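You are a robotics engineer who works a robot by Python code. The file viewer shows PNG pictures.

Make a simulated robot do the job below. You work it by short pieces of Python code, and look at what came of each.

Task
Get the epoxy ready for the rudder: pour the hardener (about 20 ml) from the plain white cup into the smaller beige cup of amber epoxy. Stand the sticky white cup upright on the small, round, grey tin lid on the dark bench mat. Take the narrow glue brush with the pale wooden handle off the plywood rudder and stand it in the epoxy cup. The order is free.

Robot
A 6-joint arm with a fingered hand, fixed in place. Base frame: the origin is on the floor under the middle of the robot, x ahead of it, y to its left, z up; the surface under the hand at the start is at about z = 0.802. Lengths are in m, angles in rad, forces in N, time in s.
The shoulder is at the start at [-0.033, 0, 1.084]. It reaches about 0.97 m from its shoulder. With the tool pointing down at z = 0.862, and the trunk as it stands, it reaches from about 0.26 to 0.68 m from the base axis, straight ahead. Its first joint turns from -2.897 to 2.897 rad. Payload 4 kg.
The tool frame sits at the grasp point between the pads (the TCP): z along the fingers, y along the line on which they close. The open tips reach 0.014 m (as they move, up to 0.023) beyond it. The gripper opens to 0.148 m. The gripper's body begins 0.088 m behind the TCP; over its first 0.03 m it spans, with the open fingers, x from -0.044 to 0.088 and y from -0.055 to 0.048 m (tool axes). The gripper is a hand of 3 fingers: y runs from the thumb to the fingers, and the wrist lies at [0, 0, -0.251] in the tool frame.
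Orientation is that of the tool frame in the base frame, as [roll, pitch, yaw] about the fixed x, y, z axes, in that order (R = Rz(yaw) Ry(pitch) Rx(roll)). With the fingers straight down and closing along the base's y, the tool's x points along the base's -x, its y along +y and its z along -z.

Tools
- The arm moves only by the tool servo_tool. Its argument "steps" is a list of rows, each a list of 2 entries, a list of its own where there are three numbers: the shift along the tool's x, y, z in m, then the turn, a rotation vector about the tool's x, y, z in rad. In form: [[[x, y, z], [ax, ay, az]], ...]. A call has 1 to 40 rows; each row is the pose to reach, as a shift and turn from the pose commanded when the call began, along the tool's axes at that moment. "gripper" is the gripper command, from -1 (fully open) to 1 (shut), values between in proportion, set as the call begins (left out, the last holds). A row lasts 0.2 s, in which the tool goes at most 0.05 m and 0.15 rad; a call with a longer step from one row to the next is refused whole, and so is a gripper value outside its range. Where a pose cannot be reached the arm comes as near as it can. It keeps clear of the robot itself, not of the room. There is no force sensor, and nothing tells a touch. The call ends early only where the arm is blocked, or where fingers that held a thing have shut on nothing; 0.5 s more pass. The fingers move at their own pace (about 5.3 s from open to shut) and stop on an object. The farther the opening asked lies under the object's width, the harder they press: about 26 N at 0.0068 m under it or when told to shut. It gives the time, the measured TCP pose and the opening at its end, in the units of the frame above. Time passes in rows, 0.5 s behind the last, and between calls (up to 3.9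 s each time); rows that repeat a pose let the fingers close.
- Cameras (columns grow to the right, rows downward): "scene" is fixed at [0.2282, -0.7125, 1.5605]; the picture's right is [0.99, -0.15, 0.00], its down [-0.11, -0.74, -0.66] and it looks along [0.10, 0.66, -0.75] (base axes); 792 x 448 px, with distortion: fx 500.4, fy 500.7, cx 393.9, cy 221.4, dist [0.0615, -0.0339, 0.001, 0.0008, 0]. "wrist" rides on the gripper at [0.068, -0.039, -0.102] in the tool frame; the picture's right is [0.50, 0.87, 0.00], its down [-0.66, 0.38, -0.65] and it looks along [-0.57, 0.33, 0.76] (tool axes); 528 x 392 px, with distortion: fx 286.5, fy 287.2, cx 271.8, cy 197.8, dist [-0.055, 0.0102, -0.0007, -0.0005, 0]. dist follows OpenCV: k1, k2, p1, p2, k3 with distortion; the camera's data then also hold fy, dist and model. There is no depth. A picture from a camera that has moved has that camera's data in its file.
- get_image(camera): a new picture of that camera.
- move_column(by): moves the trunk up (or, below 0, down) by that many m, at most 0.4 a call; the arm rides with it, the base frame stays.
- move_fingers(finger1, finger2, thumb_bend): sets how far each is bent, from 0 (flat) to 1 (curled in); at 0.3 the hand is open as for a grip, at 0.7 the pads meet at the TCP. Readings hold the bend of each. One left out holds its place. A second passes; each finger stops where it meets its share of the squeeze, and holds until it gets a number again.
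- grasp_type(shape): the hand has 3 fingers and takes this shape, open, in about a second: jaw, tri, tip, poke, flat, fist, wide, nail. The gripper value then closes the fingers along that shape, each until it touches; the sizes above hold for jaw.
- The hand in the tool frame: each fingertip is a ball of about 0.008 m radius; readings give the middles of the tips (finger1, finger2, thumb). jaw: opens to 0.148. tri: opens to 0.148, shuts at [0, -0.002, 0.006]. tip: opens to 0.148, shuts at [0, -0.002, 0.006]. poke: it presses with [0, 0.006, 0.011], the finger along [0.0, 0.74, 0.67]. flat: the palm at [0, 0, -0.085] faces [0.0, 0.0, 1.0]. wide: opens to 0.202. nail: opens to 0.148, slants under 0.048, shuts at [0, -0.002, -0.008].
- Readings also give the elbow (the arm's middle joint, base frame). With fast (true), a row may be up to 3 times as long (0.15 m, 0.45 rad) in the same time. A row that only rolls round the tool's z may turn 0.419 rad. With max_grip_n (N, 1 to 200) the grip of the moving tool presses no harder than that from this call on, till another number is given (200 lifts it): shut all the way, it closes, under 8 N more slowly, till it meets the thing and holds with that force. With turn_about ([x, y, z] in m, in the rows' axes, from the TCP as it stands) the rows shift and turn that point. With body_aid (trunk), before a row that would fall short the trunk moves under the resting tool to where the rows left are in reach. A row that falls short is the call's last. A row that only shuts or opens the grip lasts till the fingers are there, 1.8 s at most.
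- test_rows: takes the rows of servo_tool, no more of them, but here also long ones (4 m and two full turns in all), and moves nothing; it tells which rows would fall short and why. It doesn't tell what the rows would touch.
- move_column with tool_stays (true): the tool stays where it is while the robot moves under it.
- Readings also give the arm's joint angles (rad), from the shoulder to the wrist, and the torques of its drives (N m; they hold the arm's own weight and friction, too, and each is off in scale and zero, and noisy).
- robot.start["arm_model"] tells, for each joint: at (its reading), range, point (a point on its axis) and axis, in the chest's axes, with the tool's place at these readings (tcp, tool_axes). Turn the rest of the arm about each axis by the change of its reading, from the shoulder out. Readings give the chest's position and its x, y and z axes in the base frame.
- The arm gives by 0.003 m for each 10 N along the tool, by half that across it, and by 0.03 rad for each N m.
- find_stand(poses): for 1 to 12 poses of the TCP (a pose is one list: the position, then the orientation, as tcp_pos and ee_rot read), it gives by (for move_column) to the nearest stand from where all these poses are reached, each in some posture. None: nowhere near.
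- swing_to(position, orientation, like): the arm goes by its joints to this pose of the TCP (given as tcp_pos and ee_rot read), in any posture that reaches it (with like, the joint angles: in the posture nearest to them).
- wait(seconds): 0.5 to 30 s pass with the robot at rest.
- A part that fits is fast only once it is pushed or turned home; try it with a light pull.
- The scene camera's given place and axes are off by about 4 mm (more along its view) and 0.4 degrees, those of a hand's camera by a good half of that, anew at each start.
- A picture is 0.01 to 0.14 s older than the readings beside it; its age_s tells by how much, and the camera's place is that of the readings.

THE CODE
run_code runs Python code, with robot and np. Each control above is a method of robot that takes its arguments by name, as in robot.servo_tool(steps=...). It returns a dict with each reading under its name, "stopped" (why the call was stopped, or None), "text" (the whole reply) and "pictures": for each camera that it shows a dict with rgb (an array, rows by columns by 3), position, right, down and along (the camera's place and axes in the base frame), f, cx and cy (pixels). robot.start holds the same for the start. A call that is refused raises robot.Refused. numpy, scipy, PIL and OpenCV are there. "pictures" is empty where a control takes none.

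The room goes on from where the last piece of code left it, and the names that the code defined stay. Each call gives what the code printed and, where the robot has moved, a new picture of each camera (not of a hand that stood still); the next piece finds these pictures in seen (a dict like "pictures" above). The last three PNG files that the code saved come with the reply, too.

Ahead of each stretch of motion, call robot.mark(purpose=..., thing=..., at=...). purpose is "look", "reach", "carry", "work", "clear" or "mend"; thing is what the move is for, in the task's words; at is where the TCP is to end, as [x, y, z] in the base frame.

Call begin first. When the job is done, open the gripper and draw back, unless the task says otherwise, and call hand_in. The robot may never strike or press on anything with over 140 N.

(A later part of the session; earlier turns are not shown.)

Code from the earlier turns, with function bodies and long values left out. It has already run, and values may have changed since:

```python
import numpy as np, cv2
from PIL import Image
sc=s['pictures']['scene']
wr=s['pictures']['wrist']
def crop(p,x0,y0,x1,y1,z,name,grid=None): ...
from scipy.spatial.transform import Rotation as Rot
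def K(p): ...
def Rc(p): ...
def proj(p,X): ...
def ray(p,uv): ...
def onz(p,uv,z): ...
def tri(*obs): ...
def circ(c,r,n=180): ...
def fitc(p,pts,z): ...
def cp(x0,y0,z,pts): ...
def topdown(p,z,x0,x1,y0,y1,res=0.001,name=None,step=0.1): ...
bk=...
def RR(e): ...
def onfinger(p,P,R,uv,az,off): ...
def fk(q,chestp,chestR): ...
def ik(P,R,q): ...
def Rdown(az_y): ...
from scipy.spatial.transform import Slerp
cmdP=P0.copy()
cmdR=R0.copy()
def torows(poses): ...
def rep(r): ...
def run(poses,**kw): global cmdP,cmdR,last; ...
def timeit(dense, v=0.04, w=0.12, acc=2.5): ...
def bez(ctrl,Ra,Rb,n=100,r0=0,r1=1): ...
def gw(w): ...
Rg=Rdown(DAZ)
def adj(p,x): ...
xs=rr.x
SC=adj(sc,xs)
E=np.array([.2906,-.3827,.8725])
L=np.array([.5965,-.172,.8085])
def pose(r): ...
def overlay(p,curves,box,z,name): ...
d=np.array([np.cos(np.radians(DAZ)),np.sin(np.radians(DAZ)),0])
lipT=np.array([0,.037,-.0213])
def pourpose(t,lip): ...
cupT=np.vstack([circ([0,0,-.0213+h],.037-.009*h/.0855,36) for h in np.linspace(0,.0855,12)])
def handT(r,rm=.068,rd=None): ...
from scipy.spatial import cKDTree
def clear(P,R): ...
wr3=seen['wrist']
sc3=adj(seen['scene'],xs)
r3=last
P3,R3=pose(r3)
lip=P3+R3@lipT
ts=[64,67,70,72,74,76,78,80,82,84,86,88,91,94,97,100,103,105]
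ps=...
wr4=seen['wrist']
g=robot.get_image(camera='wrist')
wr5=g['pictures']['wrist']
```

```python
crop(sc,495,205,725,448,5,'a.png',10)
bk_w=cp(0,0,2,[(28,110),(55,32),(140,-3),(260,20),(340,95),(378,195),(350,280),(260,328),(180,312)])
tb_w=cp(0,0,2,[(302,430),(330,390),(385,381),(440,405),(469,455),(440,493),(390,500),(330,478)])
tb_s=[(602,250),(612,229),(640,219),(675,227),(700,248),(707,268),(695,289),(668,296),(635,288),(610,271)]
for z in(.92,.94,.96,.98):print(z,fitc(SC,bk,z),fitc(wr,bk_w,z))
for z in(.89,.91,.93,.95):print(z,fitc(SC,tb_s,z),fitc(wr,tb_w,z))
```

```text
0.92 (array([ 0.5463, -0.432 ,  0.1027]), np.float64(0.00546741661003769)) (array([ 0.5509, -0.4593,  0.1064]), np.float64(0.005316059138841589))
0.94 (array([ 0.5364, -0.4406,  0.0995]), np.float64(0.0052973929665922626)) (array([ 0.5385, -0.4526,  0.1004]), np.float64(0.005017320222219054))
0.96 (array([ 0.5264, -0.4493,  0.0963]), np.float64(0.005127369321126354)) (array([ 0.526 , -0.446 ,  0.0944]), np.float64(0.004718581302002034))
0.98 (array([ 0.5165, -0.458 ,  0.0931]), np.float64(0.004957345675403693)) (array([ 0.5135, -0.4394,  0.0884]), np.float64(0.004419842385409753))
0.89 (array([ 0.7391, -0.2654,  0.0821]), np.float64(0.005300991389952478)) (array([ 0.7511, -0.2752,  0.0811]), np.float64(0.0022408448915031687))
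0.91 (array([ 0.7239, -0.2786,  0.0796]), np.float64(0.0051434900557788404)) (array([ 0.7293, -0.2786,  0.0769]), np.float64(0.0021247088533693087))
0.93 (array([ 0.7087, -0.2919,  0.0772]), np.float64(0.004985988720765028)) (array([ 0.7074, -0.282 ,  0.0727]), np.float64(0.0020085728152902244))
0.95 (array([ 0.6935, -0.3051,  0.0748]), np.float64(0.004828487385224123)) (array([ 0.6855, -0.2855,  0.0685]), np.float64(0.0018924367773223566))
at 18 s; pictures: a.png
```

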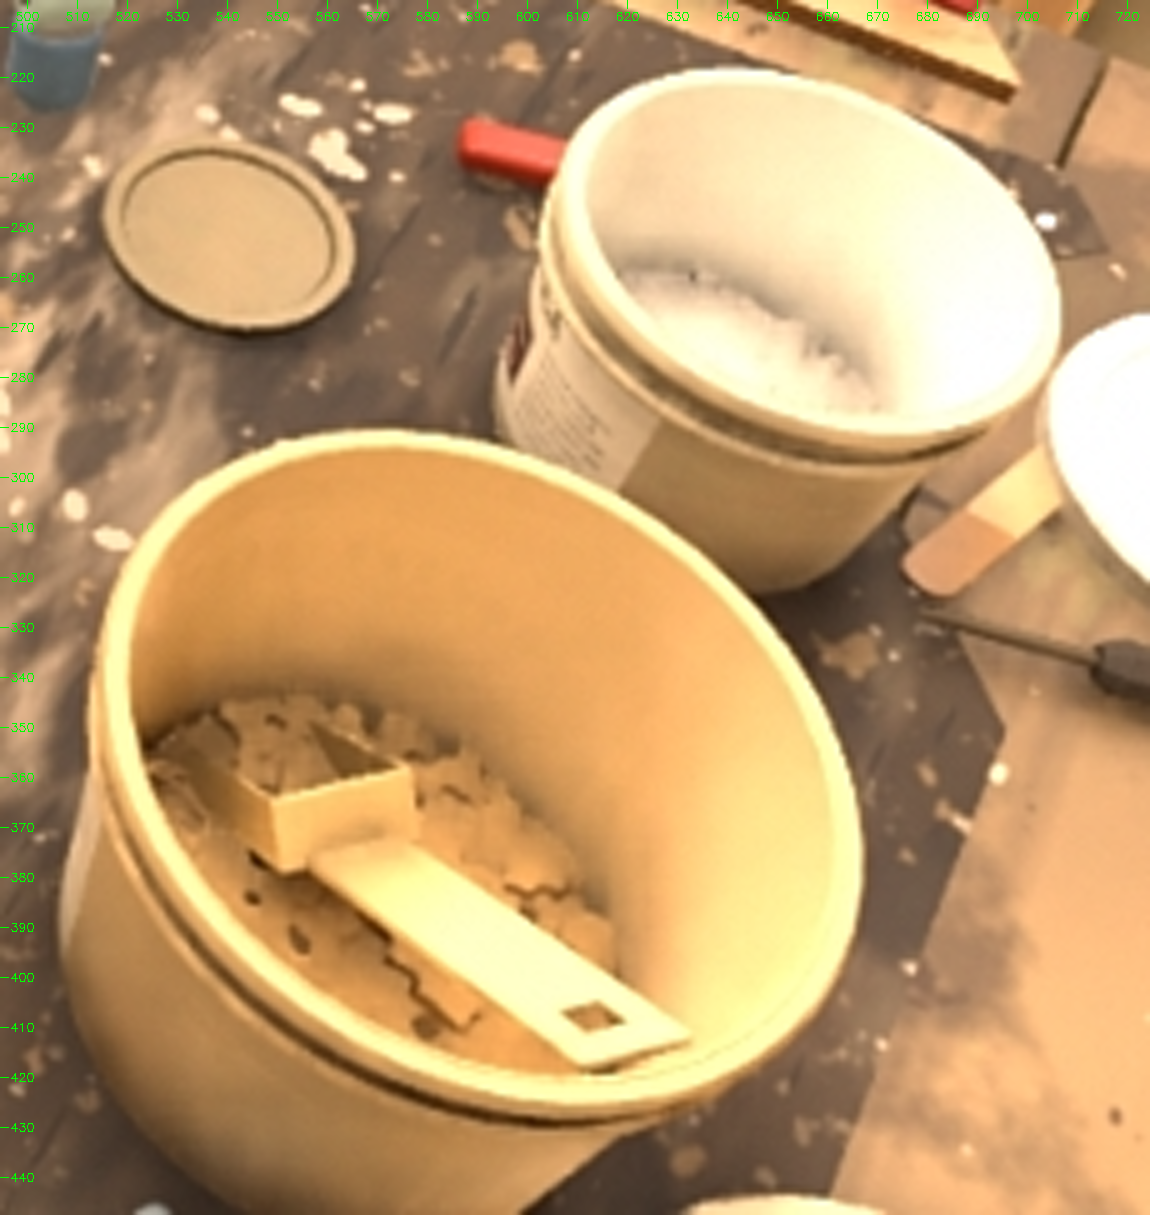

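```python
obs=np.vstack([circ([.527,-.447,z],.099,90) for z in np.linspace(.81,.96,12)]+[circ([.725,-.279,z],.08,90) for z in np.linspace(.81,.915,10)]);ot=cKDTree(obs)
camT=np.array([[.075,-.043,-.105]])
back=[pourpose(t,E-d*.003+[0,0,np.interp(t,[65,75,90,105],[.036,.025,.017,.015])]) for t in np.linspace(105,65,30)]
PL=np.array([.5955,-.1722,.869])
Pa,Ra=back[-1]
way=bez([Pa,Pa+[0,-.01,.07],[.33,-.28,.98],[.52,-.17,.96],PL+[0,0,.09],PL+[0,0,.02]],Ra,Rg,r0=-.25,r1=.8)
sl=Slerp([0,1],Rot.from_matrix(np.array([Ra,Rg])))
way=[(P,sl(np.sin(min(1,i/75)*np.pi/2)).as_matrix()) for i,(P,_) in enumerate(way)]
path2=timeit(back[:-1]+way,v=.035,w=.12,acc=3)[:-1]+[(PL+[0,0,h],Rg) for h in(.013,.006,.002,0)]
cl=[]
for P,R in path2:
    c=clear(P,R);o=ot.query(P+np.vstack([handT(.039),cupT,camT])@R.T)[0].min()-.011;cl.append([*c,o])
    print(P,round(np.degrees(np.arccos(np.clip(-R[2,2],-1,1)))),np.array(cl[-1]))
tt=robot.test_rows(steps=torows(path2))['text'];print(tt)
if np.min(cl)>.014 and tt.startswith('every row'):
    robot.mark(purpose='carry',thing='sticky white cup to the tin lid',at=PL.tolist())
    r=run(path2)
```

```text
[ 0.288  -0.3973  0.9287] 104 [0.024  0.018  0.0813]
[ 0.2876 -0.3996  0.9284] 101 [0.023  0.019  0.0814]
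[ 0.287  -0.4033  0.9276] 95 [0.021  0.02   0.0813]
[ 0.2862 -0.4076  0.9267] 88 [0.02   0.021  0.0812]
[ 0.2855 -0.4116  0.9275] 82 [0.02   0.024  0.0811]
[ 0.2849 -0.4153  0.9278] 75 [0.02   0.026  0.0808]
[ 0.2843 -0.4185  0.9312] 69 [0.024  0.031  0.0805]
[ 0.2843 -0.4204  0.9406] 62 [0.031 0.04  0.08 ]
[ 0.2868 -0.416   0.9538] 55 [0.038  0.052  0.0798]
[ 0.2924 -0.4056  0.9636] 49 [0.035  0.062  0.0798]
[ 0.3017 -0.3901  0.9705] 42 [0.032  0.07   0.0814]
[ 0.3152 -0.3701  0.9748] 35 [0.034  0.075  0.0812]
[ 0.3337 -0.3462  0.9768] 29 [0.038  0.083  0.0728]
[ 0.3559 -0.3208  0.9767] 23 [0.051  0.098  0.0652]
[ 0.3796 -0.2968  0.9753] 17 [0.069  0.115  0.0623]
[ 0.4046 -0.2742  0.9729] 13 [0.097  0.131  0.0644]
[ 0.4307 -0.2531  0.9697] 9 [0.13   0.152  0.0709]
[ 0.4579 -0.2335  0.9658] 6 [0.163  0.176  0.0763]
[ 0.4861 -0.2156  0.9609] 3 [0.197  0.204  0.0795]
[ 0.5152 -0.1997  0.9547] 1 [0.231  0.232  0.0842]
[ 0.5448 -0.1862  0.946 ] 0 [0.262  0.259  0.0799]
[ 0.5737 -0.1762  0.9319] 0 [0.289  0.283  0.0587]
[ 0.5915 -0.1725  0.911 ] 0 [0.304  0.294  0.0446]
[ 0.5953 -0.1722  0.8946] 0 [0.305  0.293  0.0401]
[ 0.5955 -0.1722  0.882 ] 0 [0.304  0.29   0.0399]
[ 0.5955 -0.1722  0.875 ] 0 [0.304  0.289  0.0401]
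[ 0.5955 -0.1722  0.871 ] 0 [0.303  0.288  0.0399]
[ 0.5955 -0.1722  0.869 ] 0 [0.303  0.288  0.0399]
every row is in reach
fingertips at the last pose, as now bent (base frame): [[0.565, -0.147, 0.864], [0.631, -0.16, 0.864], [0.589, -0.211, 0.863]]
{'stopped': None, 'time_s': 28.4, 'tcp_pos': [0.5954, -0.1734, 0.8737], 'ee_rot': [3.141, 0.003, 2.968], 'width': 0.0629, 'bend': [0.53, 0.54, 0.53], 'fingertips': [[0.0343, 0.0195, 0.0047], [-0.0325, 0.0181, 0.0056], [0.0003, -0.0388, 0.005]], 'joint angles': [0.274, 0.826, 0.0, 1.103, 0.052, 1.052, -1.695], 'joint torques': [2.88, -17.98, -0.86, -4.2, -0.09, -0.05, -0.07], 'chest position': [-0.0641, 0.0008, 1.0892]}
cmd [ 0.5955 -0.1722  0.869 ] err [-0.0001 -0.0012  0.0047] [ 0.0001 -0.0031  0.0009]
at 29 s; pictures: scene, wrist
```

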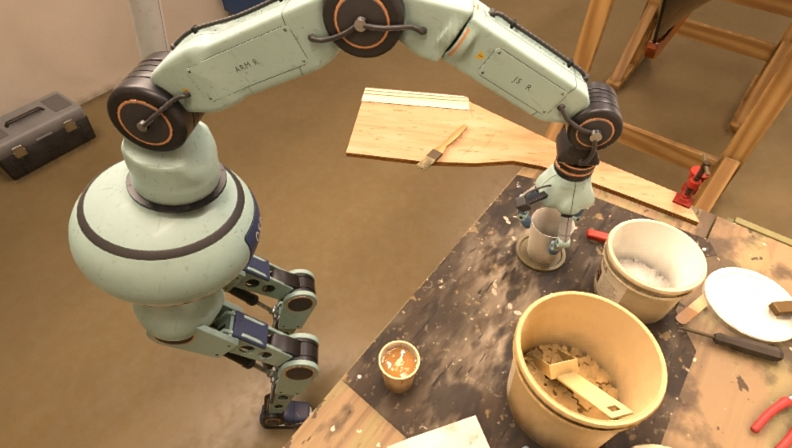

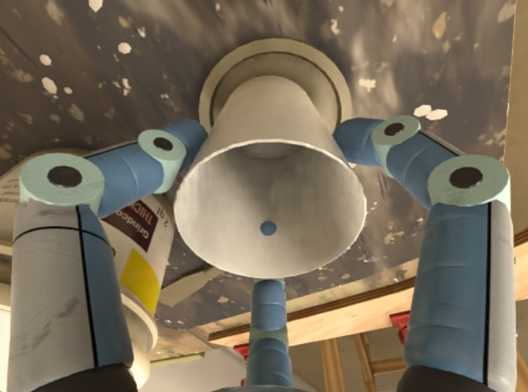

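```python
wr6=seen['wrist'];sc6=adj(seen['scene'],xs);r6=last;P6,R6=pose(r6)
overlay(wr6,[circ(L,.0465,60),circ([P6[0],P6[1],.808],.028,60)],(170,20,380,200),5,'a.png')
crop(wr6,160,250,460,392,4,'b.png',10)
crop(sc6,340,70,720,400,3,'c.png',20)
print('rudder end',tri((SC,(698,222)),(wr,(223.5,258.5))))
print('clamp foot',tri((SC,(583,160)),(wr,(320.5,252))))
for z in(.82,.83,.84,.85):
    a=onz(SC,(465.3,125),z);b=onz(SC,(419.5,166.5),z);f=onz(SC,(434.3,153.7),z)
    print(z,a,b,f,np.linalg.norm(a-b),np.degrees(np.arctan2(*(a-b)[1::-1])),'| wr',onz(wr,(433.7,218.5),z),onz(wr,(440.5,174),z))
```

```text
rudder end (array([ 0.9283, -0.1448,  0.8077]), [array([ 0.1, -0.2]), array([-0. , -0.1])])
clamp foot (array([0.7775, 0.0621, 0.8073]), [array([ 0.1, -0.3]), array([-0.1, -0.2])])
0.82 [0.5417 0.2042 0.82  ] [0.4087 0.0778 0.82  ] [0.4489 0.1144 0.82  ] 0.18348615925539719 43.52783972742486 | wr [0.5401 0.2072 0.82  ] [0.4482 0.116  0.82  ]
0.83 [0.5375 0.1919 0.83  ] [0.4062 0.0672 0.83  ] [0.4459 0.1033 0.83  ] 0.18101708024719573 43.52783972742486 | wr [0.5355 0.1952 0.83  ] [0.4456 0.106  0.83  ]
0.84 [0.5332 0.1795 0.84  ] [0.4038 0.0566 0.84  ] [0.443  0.0922 0.84  ] 0.17854800123899414 43.52783972742487 | wr [0.5309 0.1831 0.84  ] [0.443  0.0959 0.84  ]
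0.85 [0.529  0.1672 0.85  ] [0.4013 0.046  0.85  ] [0.44   0.0811 0.85  ] 0.1760789222307925 43.527839727424876 | wr [0.5263 0.1711 0.85  ] [0.4404 0.0859 0.85  ]
at 29 s; pictures: a.png, b.png, c.png
```

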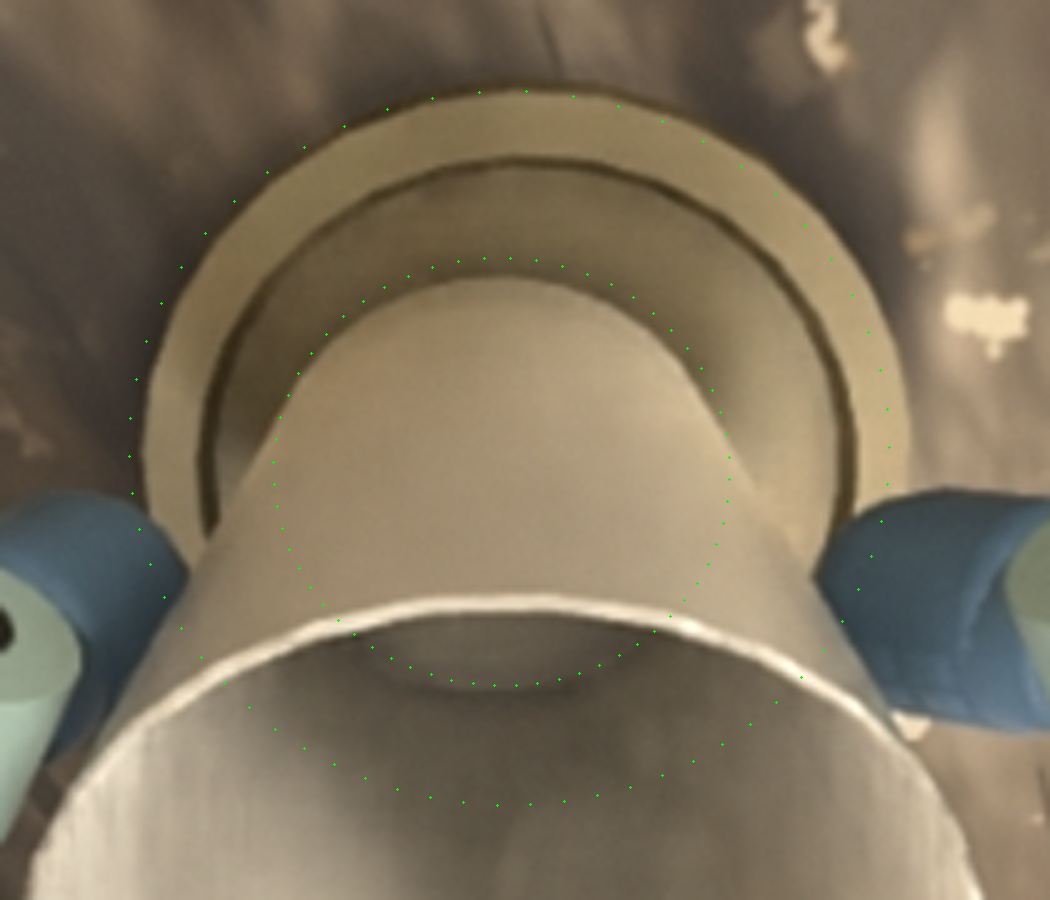

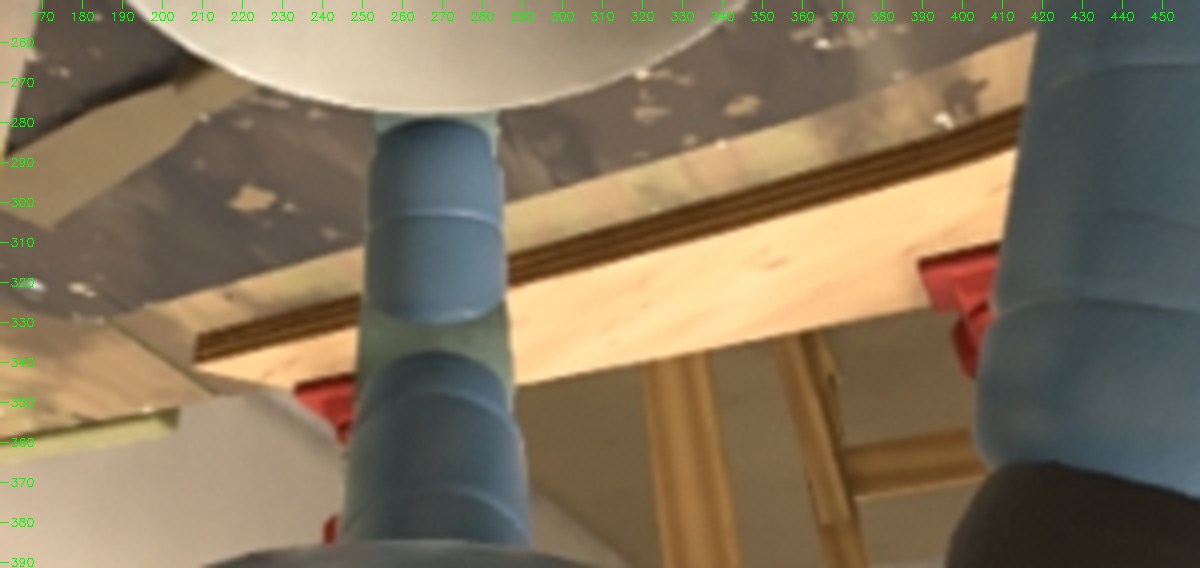

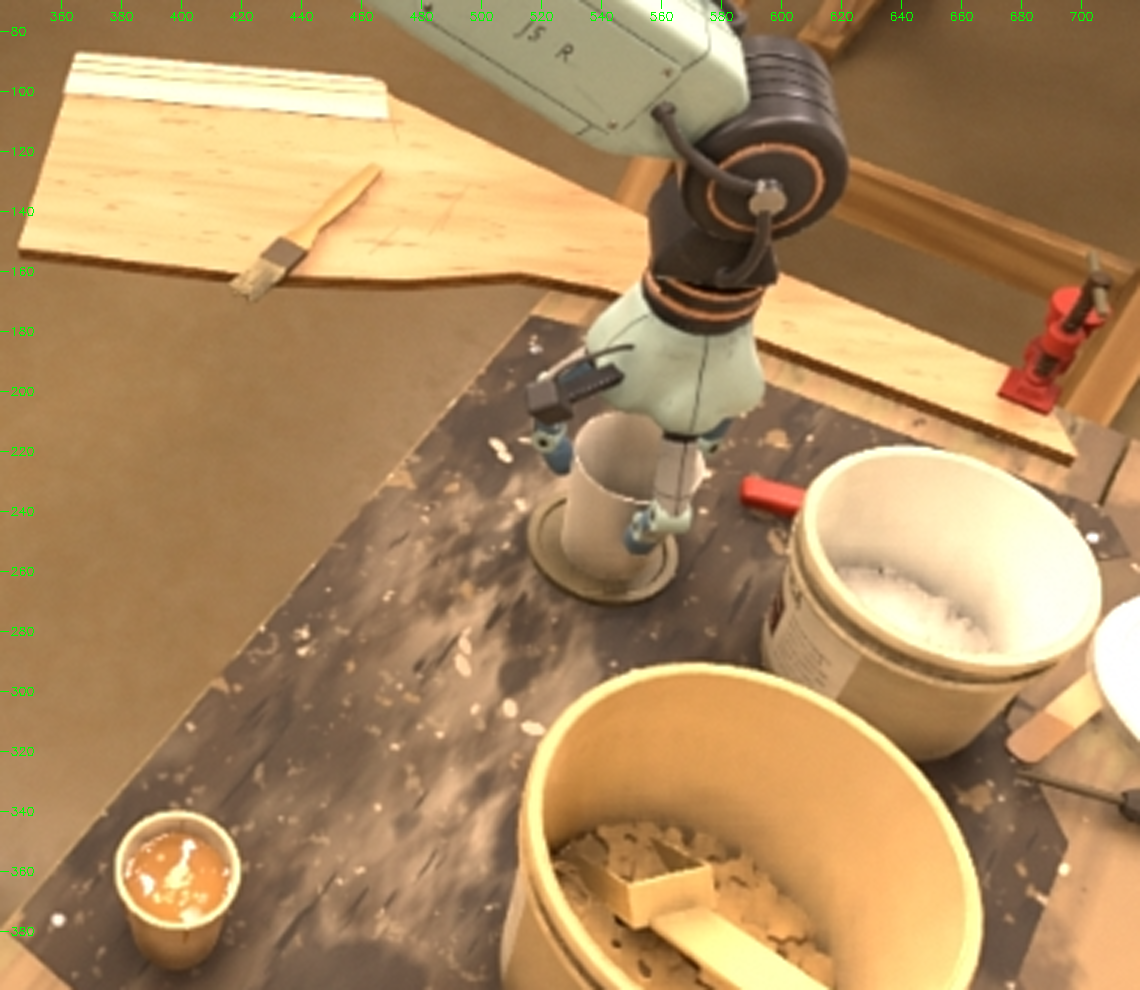

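```python
ub=np.array([np.cos(np.radians(43.8)),np.sin(np.radians(43.8)),0]); Rb=Rdown(43.8-90)
Btip=np.array([.409,.079,.816]); Bg=Btip+ub*.125
preB=Bg+Rb[:,1]*.006+[0,0,.055]
robot.mark(purpose='clear',thing='sticky white cup',at=(PL+[0,0,.07]).tolist())
r=run([(PL+[0,0,.0045],Rg)],gripper=gw(.08))
r=robot.grasp_type(shape='nail');rep(r)
robot.mark(purpose='reach',thing='narrow glue brush',at=Bg.tolist())
ps=timeit(bez([cmdP,PL+[0,0,.11],PL+[0,0,.15],preB+[0,-.03,.11],preB],cmdR,Rb,r0=.15,r1=1),v=.042,w=.145,acc=2.5)
print(len(ps),[p[0].round(3).tolist() for p in ps[:7]])
r=run(ps,gripper=gw(.046))
```

```text
{'stopped': None, 'time_s': 29.6, 'tcp_pos': [0.5944, -0.1723, 0.8718], 'ee_rot': [-3.141, 0.0, 2.969], 'width': 0.0724, 'bend': [0.51, 0.51, 0.5], 'fingertips': [[0.0375, 0.0221, 0.0048], [-0.0378, 0.0213, 0.0049], [0.0001, -0.044, 0.0064]], 'joint angles': [0.274, 0.824, 0.0, 1.108, 0.052, 1.052, -1.695], 'joint torques': [2.23, -24.29, -0.42, -6.54, -0.02, 0.05, 0.0], 'chest position': [-0.0636, -0.0003, 1.0892]}
cmd [ 0.5955 -0.1722  0.8735] err [-0.0011 -0.0001 -0.0017] [-0.0006  0.0001  0.0019]
{'stopped': None, 'time_s': 30.8, 'tcp_pos': [0.5944, -0.1723, 0.872], 'ee_rot': [-3.141, 0.0, 2.969], 'width': 0.1412, 'bend': [0.3, 0.3, 0.32], 'fingertips': [[0.0713, 0.041, 0.0056], [-0.0715, 0.041, 0.0059], [-0.0001, -0.0804, 0.0057]], 'joint angles': [0.274, 0.824, 0.0, 1.108, 0.052, 1.052, -1.695], 'joint torques': [2.37, -24.78, -0.51, -6.0, -0.06, 0.23, -0.01], 'chest position': [-0.0636, -0.0003, 1.0892]}
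cmd [ 0.5955 -0.1722  0.8735] err [-0.0011 -0.0001 -0.0015] [-0.0006  0.0001  0.0019]
20 [[0.595, -0.172, 0.882], [0.595, -0.171, 0.906], [0.592, -0.162, 0.946], [0.588, -0.147, 0.963], [0.583, -0.132, 0.972], [0.579, -0.116, 0.977], [0.574, -0.1, 0.98]]
{'stopped': None, 'time_s': 35.4, 'tcp_pos': [0.5026, 0.1628, 0.8713], 'ee_rot': [-3.14, 0.005, 0.767], 'width': 0.0477, 'bend': [0.62, 0.61, 0.5], 'fingertips': [[0.0275, 0.0143, -0.0078], [-0.0265, 0.0159, -0.0084], [0.0006, -0.0312, -0.0082]], 'joint angles': [-0.302, 0.595, 0.0, 1.578, -0.068, 0.817, 1.148], 'joint torques': [0.39, -21.38, -0.65, -5.36, 0.16, 0.05, -0.03], 'chest position': [-0.0636, -0.0003, 1.0892]}
cmd [0.5034 0.1612 0.871 ] err [-0.0008  0.0016  0.0003] [-0.0023  0.0047  0.0025]
at 35 s; pictures: scene, wrist
```

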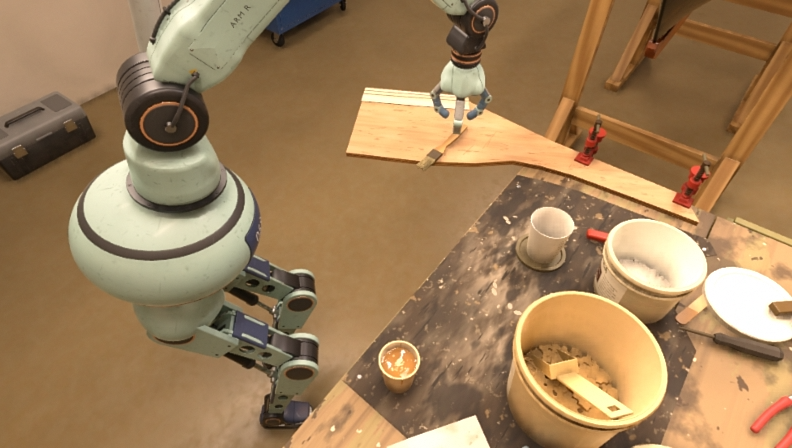

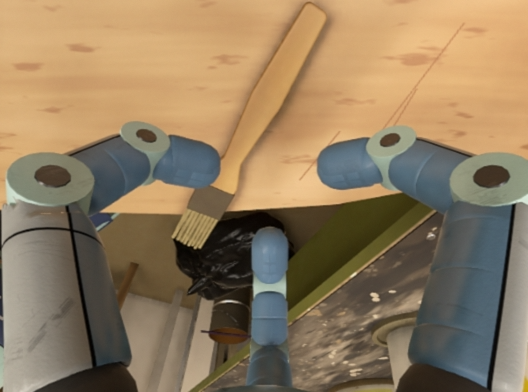

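```python
wr7=seen['wrist'];sc7=adj(seen['scene'],xs);r7=last;P7,R7=pose(r7)
crop(wr7,160,130,300,290,7,'a.png',10)
crop(wr7,200,0,420,200,5,'b.png',10)
crop(sc7,405,70,505,180,10,'c.png',10)
```

```text
at 35 s; pictures: a.png, b.png, c.png
```

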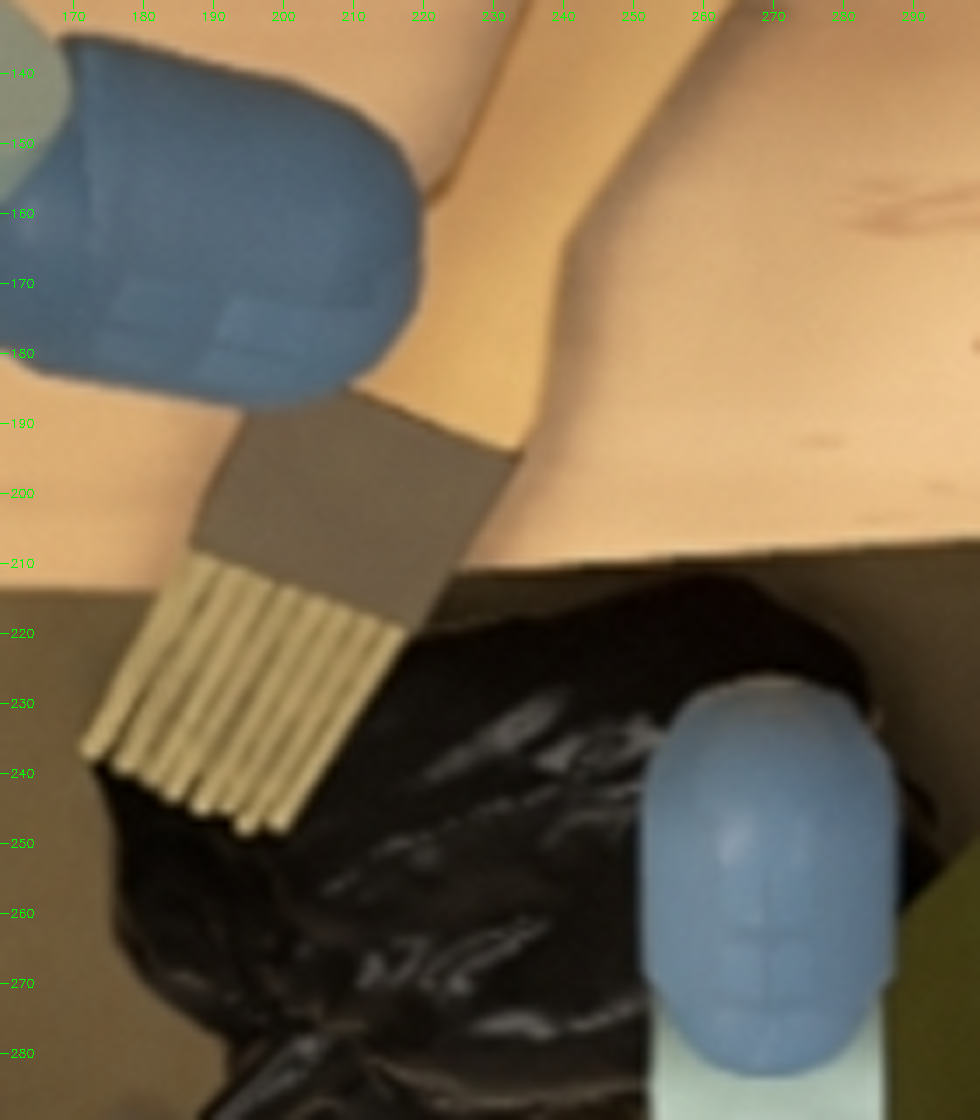

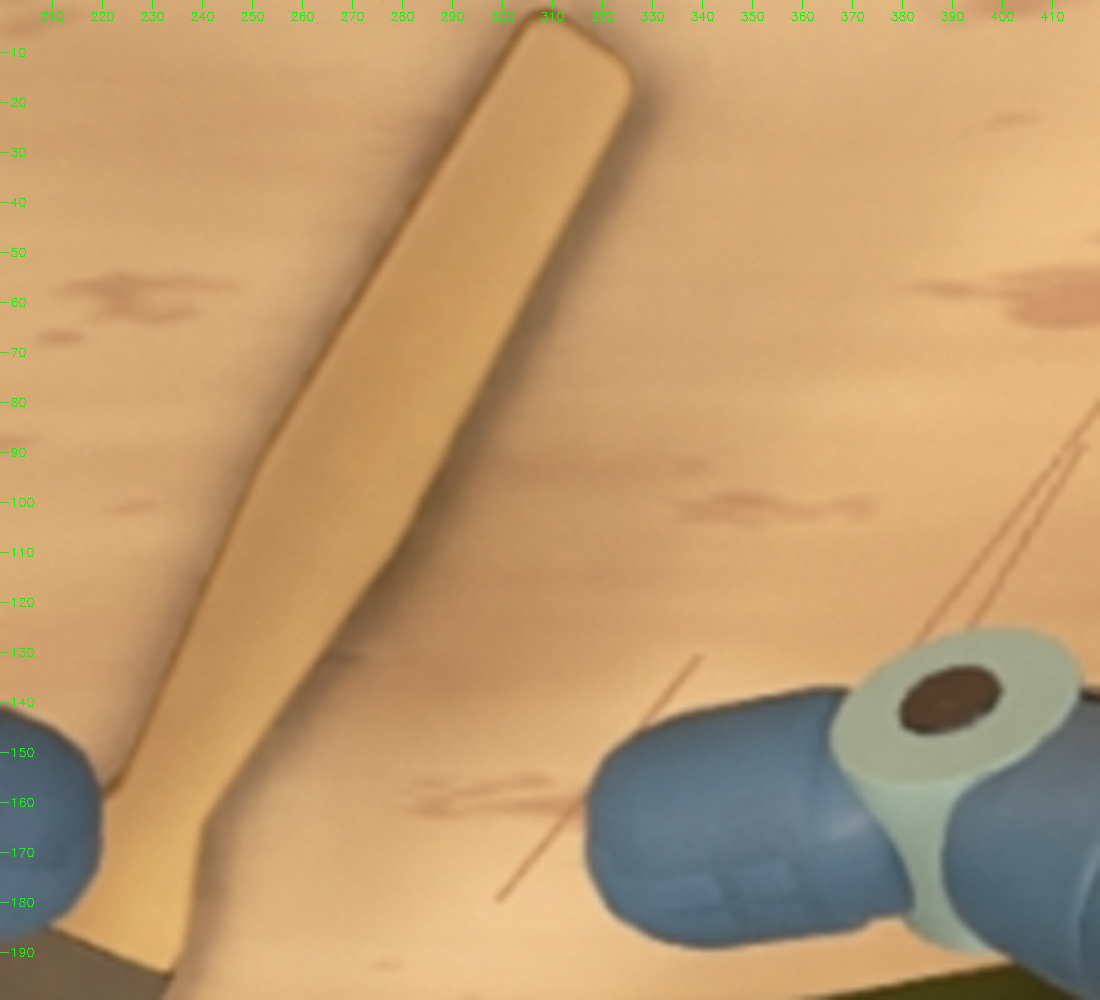

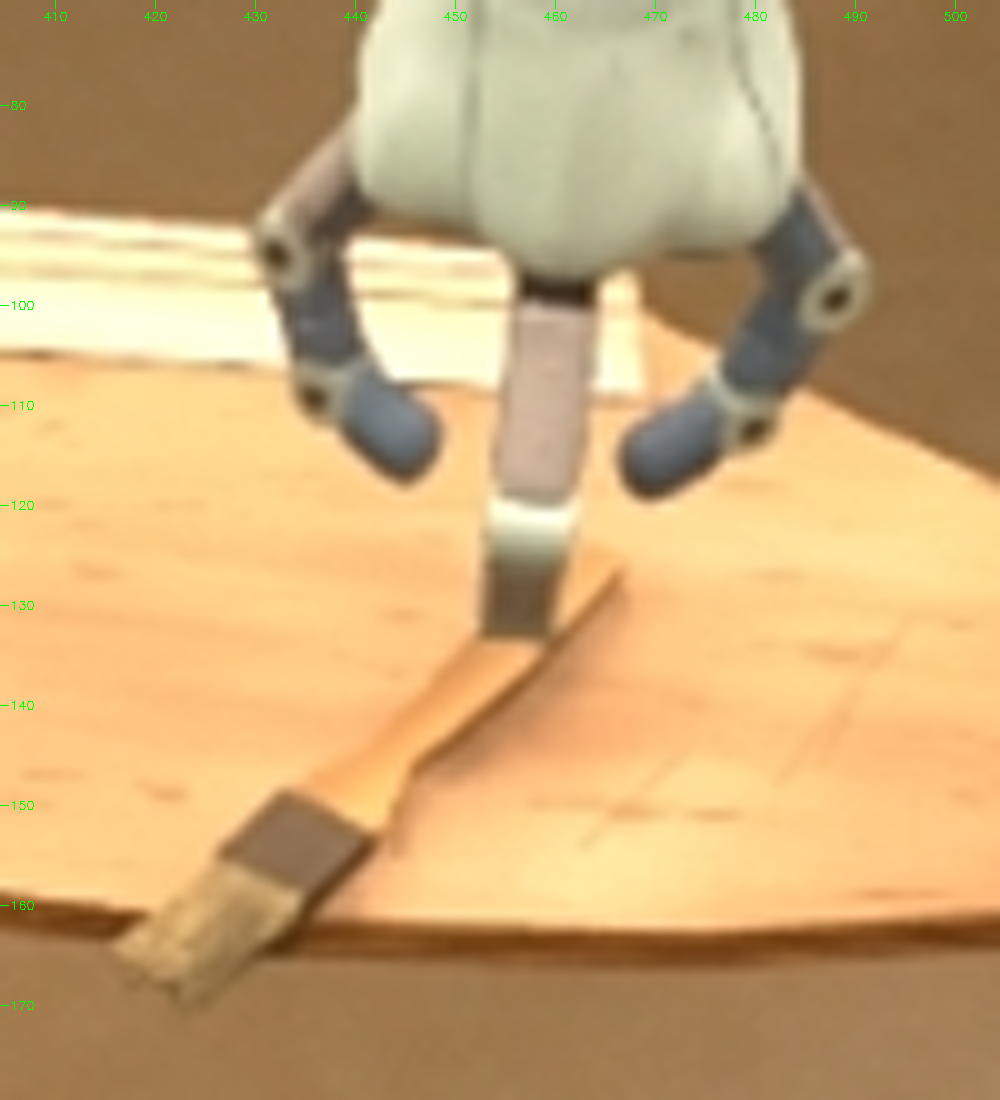

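```python
for n,a,b in (('cross',(466.5,150.5),(315.5,160.5)),('line end',(462.6,154.2),(299.3,179.5)),('fer1',(442,153.3),(233,194.5)),('fer2',(434.6,158.8),(218,220)),('fer3',(426.3,154.7),(187,208)),('hend',(465.3,125),(317,7.5)),('knot',(487,135),(415,59))):
    print(n,tri((SC,a),(wr7,b)))
print('rudder end',tri((SC,(698,222)),(wr6,(207.5,339.5))))
for t in r7['fingertips']:
    X=P7+R7@np.array(t); print('tip',proj(sc7,X),proj(wr7,X))
for z in(.813,.816):
    print(z)
    for n,a,b in (('end',(304.5,4),(326,17)),('wide',(251,95),(279,109.5)),('neck',(224.5,155),(240.5,163.5)),('fer',(186.5,207.5),(219,220)),('tip',(171,238),(200,249.5))):
        A=onz(wr7,a,z);B=onz(wr7,b,z);print('  ',n,(A+B)/2,'tool',R7.T@((A+B)/2-P7),'w',np.linalg.norm(A-B).round(4))
ims=[]
for z in(.806,.809,.812):
    ims.append(np.vstack([topdown(sc6,z,.39,.63,.05,.26,res=.0005,step=.05),topdown(wr7,z,.39,.63,.05,.26,res=.0005,step=.05)]))
Image.fromarray(np.hstack(ims)).save('a.png')
print('f1 dist',onfinger(wr7,P7,R7,(389.7,139.5),30,.0085),'mid',onfinger(wr7,P7,R7,(489,176.3),30,.0085))
print('th dist',onfinger(wr7,P7,R7,(146.5,136),-90,.0085),'mid',onfinger(wr7,P7,R7,(52,176.5),-90,.0085))
```

```text
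cross (array([0.5247, 0.1265, 0.8097]), [array([-0.9,  0. ]), array([3.1, 0.1])])
line end (array([0.5116, 0.1144, 0.8109]), [array([-1.3,  0. ]), array([4.2, 0.2])])
fer1 (array([0.4643, 0.1187, 0.8166]), [array([-1.4, -0.3]), array([4.7, 0. ])])
fer2 (array([0.4444, 0.1002, 0.8189]), [array([-1.1, -0.3]), array([ 3.3, -0.1])])
fer3 (array([0.4282, 0.1175, 0.8186]), [array([-1.4, -0.6]), array([ 4.9, -0.2])])
hend (array([0.5421, 0.2137, 0.8124]), [array([-1.2,  0.1]), array([ 5.8, -0.1])])
knot (array([0.588 , 0.1758, 0.8074]), [array([-0.3,  0.1]), array([ 1.2, -0.1])])
rudder end (array([ 0.9288, -0.144 ,  0.8074]), [array([ 0. , -0.4]), array([-0.3, -0.5])])
tip [[467.8689 113.1903]] [[340.0026 161.5587]]
tip [[455.2341 125.1793]] [[273.5818 243.2536]]
tip [[444.1556 111.0738]] [[203.9984 163.4926]]
0.813
   end [0.5384 0.2135 0.813 ] tool [ 0.0612 -0.0116  0.058 ] w 0.012
   wide [0.5022 0.1765 0.813 ] tool [ 0.0095 -0.01    0.0583] w 0.0181
   neck [0.4703 0.1454 0.813 ] tool [-0.035  -0.0098  0.0585] w 0.012
   fer [0.4302 0.105  0.813 ] tool [-0.092  -0.0085  0.0588] w 0.0268
   tip [0.4004 0.0762 0.813 ] tool [-0.1334 -0.0084  0.059 ] w 0.0267
0.816
   end [0.5381 0.2139 0.816 ] tool [ 0.0613 -0.0121  0.055 ] w 0.0118
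   wide [0.5026 0.1777 0.816 ] tool [ 0.0106 -0.0106  0.0553] w 0.0177
   neck [0.4714 0.1472 0.816 ] tool [-0.0331 -0.0103  0.0555] w 0.0118
   fer [0.432  0.1075 0.816 ] tool [-0.089  -0.0091  0.0558] w 0.0263
   tip [0.4028 0.0792 0.816 ] tool [-0.1296 -0.009   0.056 ] w 0.0262
f1 dist [ 0.0493 -0.0178] mid [ 0.0638 -0.0479]
th dist [ 0.0524 -0.0181] mid [ 0.0648 -0.0484]
at 35 s; pictures: a.png
```

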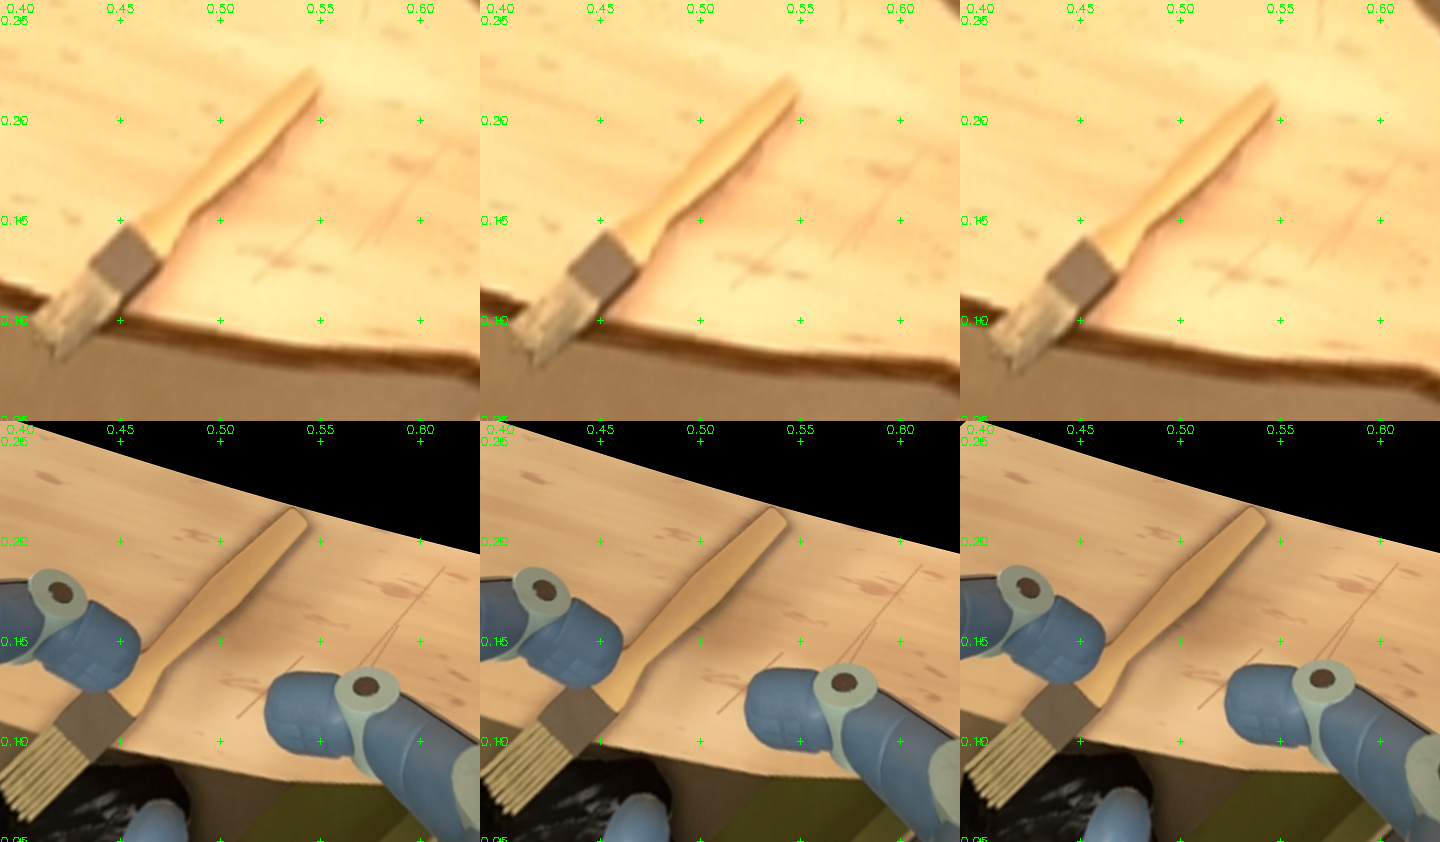

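```python
Rb=Rdown(44.8-90)
Gb=cmdP+R7@np.array([-.004,-.0003,0]);Gb[2]=.8085
robot.mark(purpose='reach',thing='narrow glue brush',at=Gb.tolist())
r=run([(Gb+[0,0,h],Rb) for h in(.052,.034,.018,.008,.003,0)])
```

```text
{'stopped': None, 'time_s': 37.1, 'tcp_pos': [0.5009, 0.1551, 0.8144], 'ee_rot': [3.134, 0.009, 0.785], 'width': 0.0481, 'bend': [0.62, 0.63, 0.5], 'fingertips': [[0.0275, 0.0143, -0.0078], [-0.0269, 0.0147, -0.0116], [0.0006, -0.0312, -0.0082]], 'joint angles': [-0.29, 0.691, 0.0, 1.588, -0.086, 0.714, 1.136], 'joint torques': [-3.07, -13.65, -0.67, -3.22, 1.1, -0.75, 0.09], 'chest position': [-0.0633, -0.0015, 1.0895]}
cmd [0.5003 0.1586 0.8085] err [ 0.0006 -0.0035  0.0059] [-0.0117  0.001   0.0031]
at 37 s; pictures: scene, wrist
```

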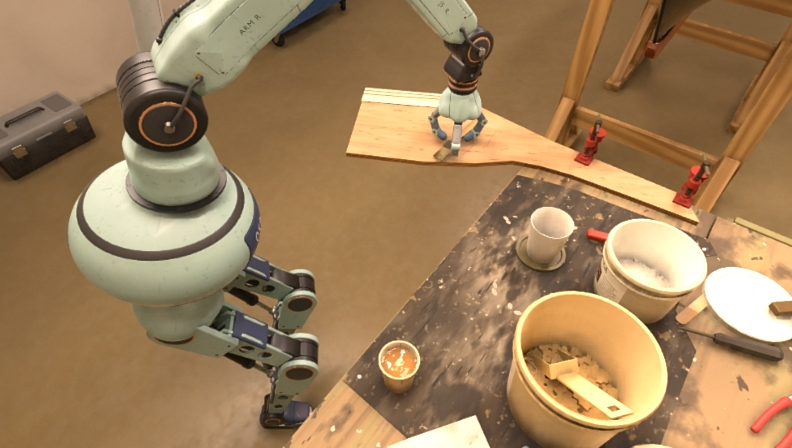

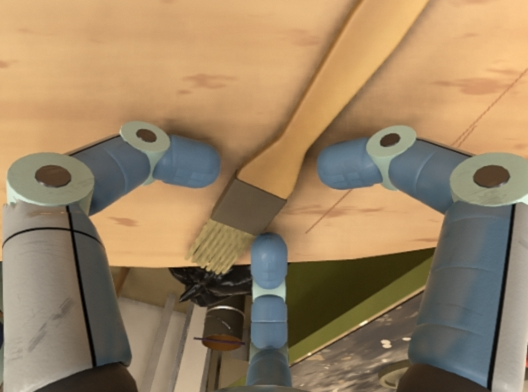

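```python
wr8=seen['wrist'];sc8=adj(seen['scene'],xs);r8=last;P8,R8=pose(r8)
crop(wr8,150,100,400,310,5,'a.png',10)
crop(sc8,405,85,505,185,10,'b.png',10)
g=robot.get_image(camera='wrist');wr9=g['pictures']['wrist'];print(g['text'],{k:v for k,v in g.items() if k not in('pictures','text')})
crop(wr9,0,0,528,392,2,'c.png',20)
print(wr8['position'],wr9['position'])
print(r8['text'])
```

```text
taken {'stopped': None, 'taken': ''}
[0.5212 0.2318 0.915 ] [0.5212 0.2318 0.915 ]
time_s: 37.1
tcp_pos: [0.5009, 0.1551, 0.8144]
ee_rot: [3.134, 0.009, 0.785]
width: 0.0481
shape: nail
bend: [0.62, 0.63, 0.5]
fingertips: [[0.0275, 0.0143, -0.0078], [-0.0269, 0.0147, -0.0116], [0.0006, -0.0312, -0.0082]]
joint angles: [-0.29, 0.691, 0.0, 1.588, -0.086, 0.714, 1.136]
joint torques: [-3.07, -13.65, -0.67, -3.22, 1.1, -0.75, 0.09]
elbow: [0.2615, 0.0763, 1.3016]
joints allow a turn about the tool's z of: [1.745, -4.014]
trunk travel left (down, up): [-0.236, 0.08]
chest position: [-0.0633, -0.0015, 1.0895]
chest axes: [[0.9868, 0.0001, -0.1617], [0.0, 1.0, 0.0007], [0.1617, -0.0007, 0.9868]]
at 37 s; pictures: a.png, b.png, c.png
```

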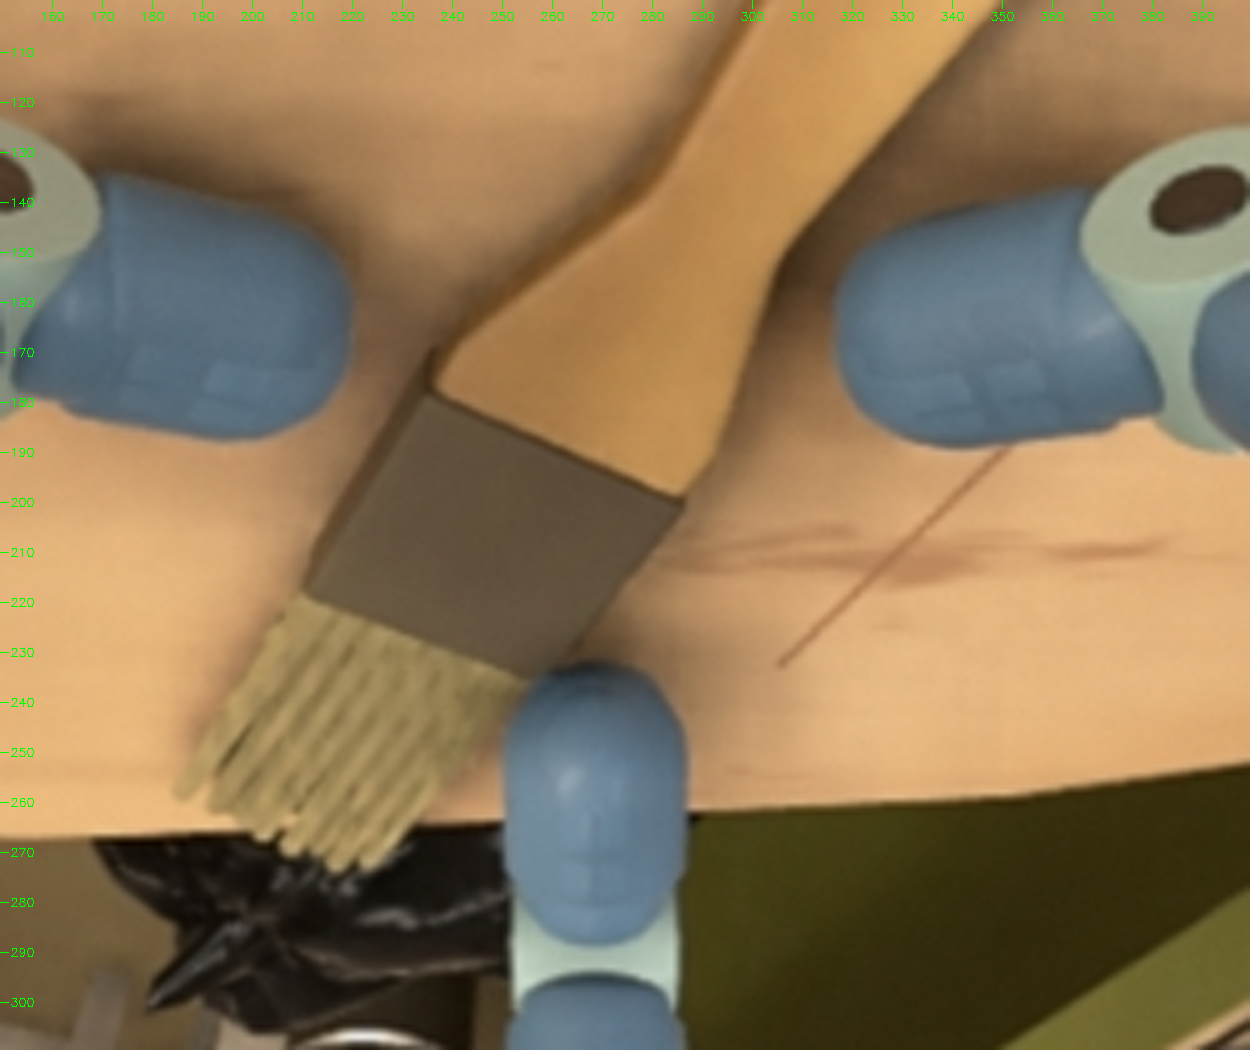

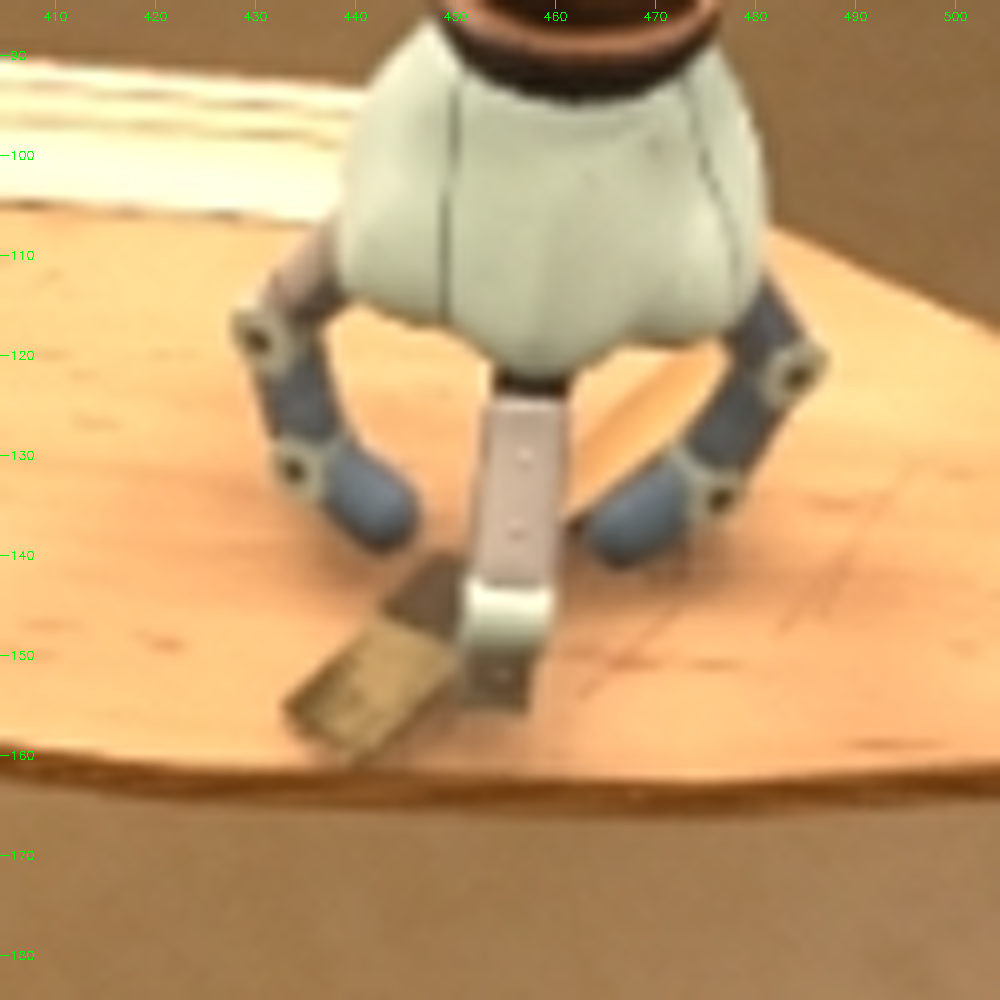

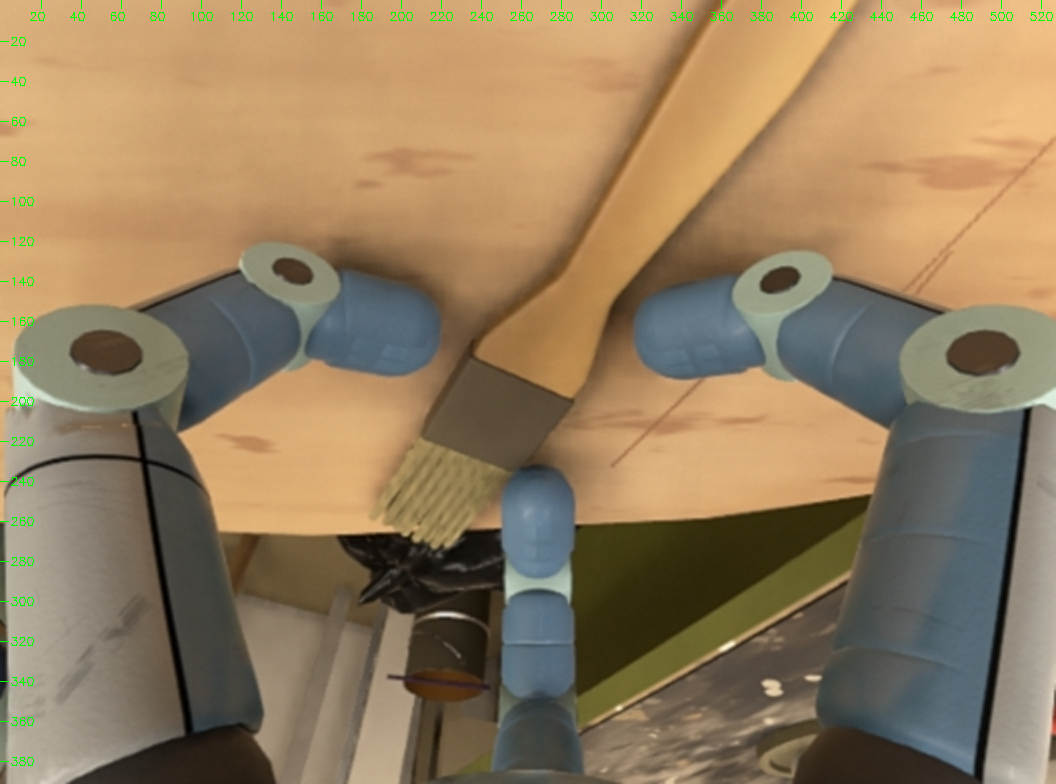

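```python
def wfix(p):
    q=dict(p);q['cx']=p['cx']-1.8;q['position']=p['position']+np.array(p['right'])*.0009;return q
W7=wfix(wr7);W8=wfix(wr8)
print('line end',tri((SC,(462.6,154.2)),(W7,(299.3,179.5)),(W8,(305.3,232.7))),tri((W7,(299.3,179.5)),(W8,(305.3,232.7))))
print('knot',tri((W7,(349,101.5)),(W8,(399,150))) if 0 else '',tri((W7,(223,57)),(W8,(202,78))))
print('ferrule corner',tri((SC,(442.3,145.5)),(W8,(210.5,217.5))))
for z,n,a,b in ((.8135,'wide',(341,33),(391,57)),(.8135,'neck',(277,137),(305,153)),(.818,'fer top',(235.5,177),(286.5,200)),(.818,'fer',(210.5,217.5),(256,236)),(.816,'tip',(184,259),(225,274.5))):
    A=onz(W8,a,z);B=onz(W8,b,z);print('  ',n,(A+B)/2,'tool',R8.T@(A-P8),R8.T@(B-P8),'w',np.linalg.norm(A-B).round(4))
for z,n,a,b in ((.8135,'wide',(251,95),(279,109.5)),(.8135,'neck',(224.5,155),(240.5,163.5)),(.818,'fer',(186.5,207.5),(219,220)),(.816,'tip',(171,238),(200,249.5))):
    A=onz(W7,a,z);B=onz(W7,b,z);print(' before ',n,(A+B)/2)
Image.fromarray(np.hstack([topdown(W7,.814,.39,.6,.05,.26,res=.00035,step=.05),topdown(W8,.814,.39,.6,.05,.26,res=.00035,step=.05)])).save('a.png')
```

```text
line end (array([0.5118, 0.114 , 0.8113]), [array([-1.2, -0. ]), array([1.6, 0.9]), array([ 2.8, -1. ])]) (array([0.511 , 0.1183, 0.8154]), [array([-0.4,  0.1]), array([ 0.5, -0.1])])
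knot  (array([0.4911, 0.206 , 0.817 ]), [array([0.7, 0.7]), array([-1.1, -1. ])])
ferrule corner (array([0.4711, 0.1431, 0.8179]), [array([-1. , -0.3]), array([ 5.1, -0. ])])
   wide [0.5464 0.2007 0.8135] tool [ 0.0629 -0.0096  0.0003] [0.0659 0.0094 0.0004] w 0.0193
   neck [0.5146 0.1702 0.8135] tool [ 0.0206 -0.008   0.0007] [0.02   0.006  0.0008] w 0.014
   fer top [0.4977 0.1546 0.818 ] tool [-0.0025 -0.0148 -0.0037] [-0.0028  0.011  -0.0035] w 0.0258
   fer [0.4774 0.1345 0.818 ] tool [-0.0308 -0.0147 -0.0034] [-0.0316  0.0107 -0.0032] w 0.0254
   tip [0.4481 0.1041 0.816 ] tool [-0.0722 -0.0146 -0.0011] [-0.0745  0.0121 -0.0008] w 0.0268
 before  wide [0.5042 0.1761 0.8135]
 before  neck [0.4725 0.1451 0.8135]
 before  fer [0.4353 0.1085 0.818 ]
 before  tip [0.4051 0.0786 0.816 ]
at 37 s; pictures: a.png
```

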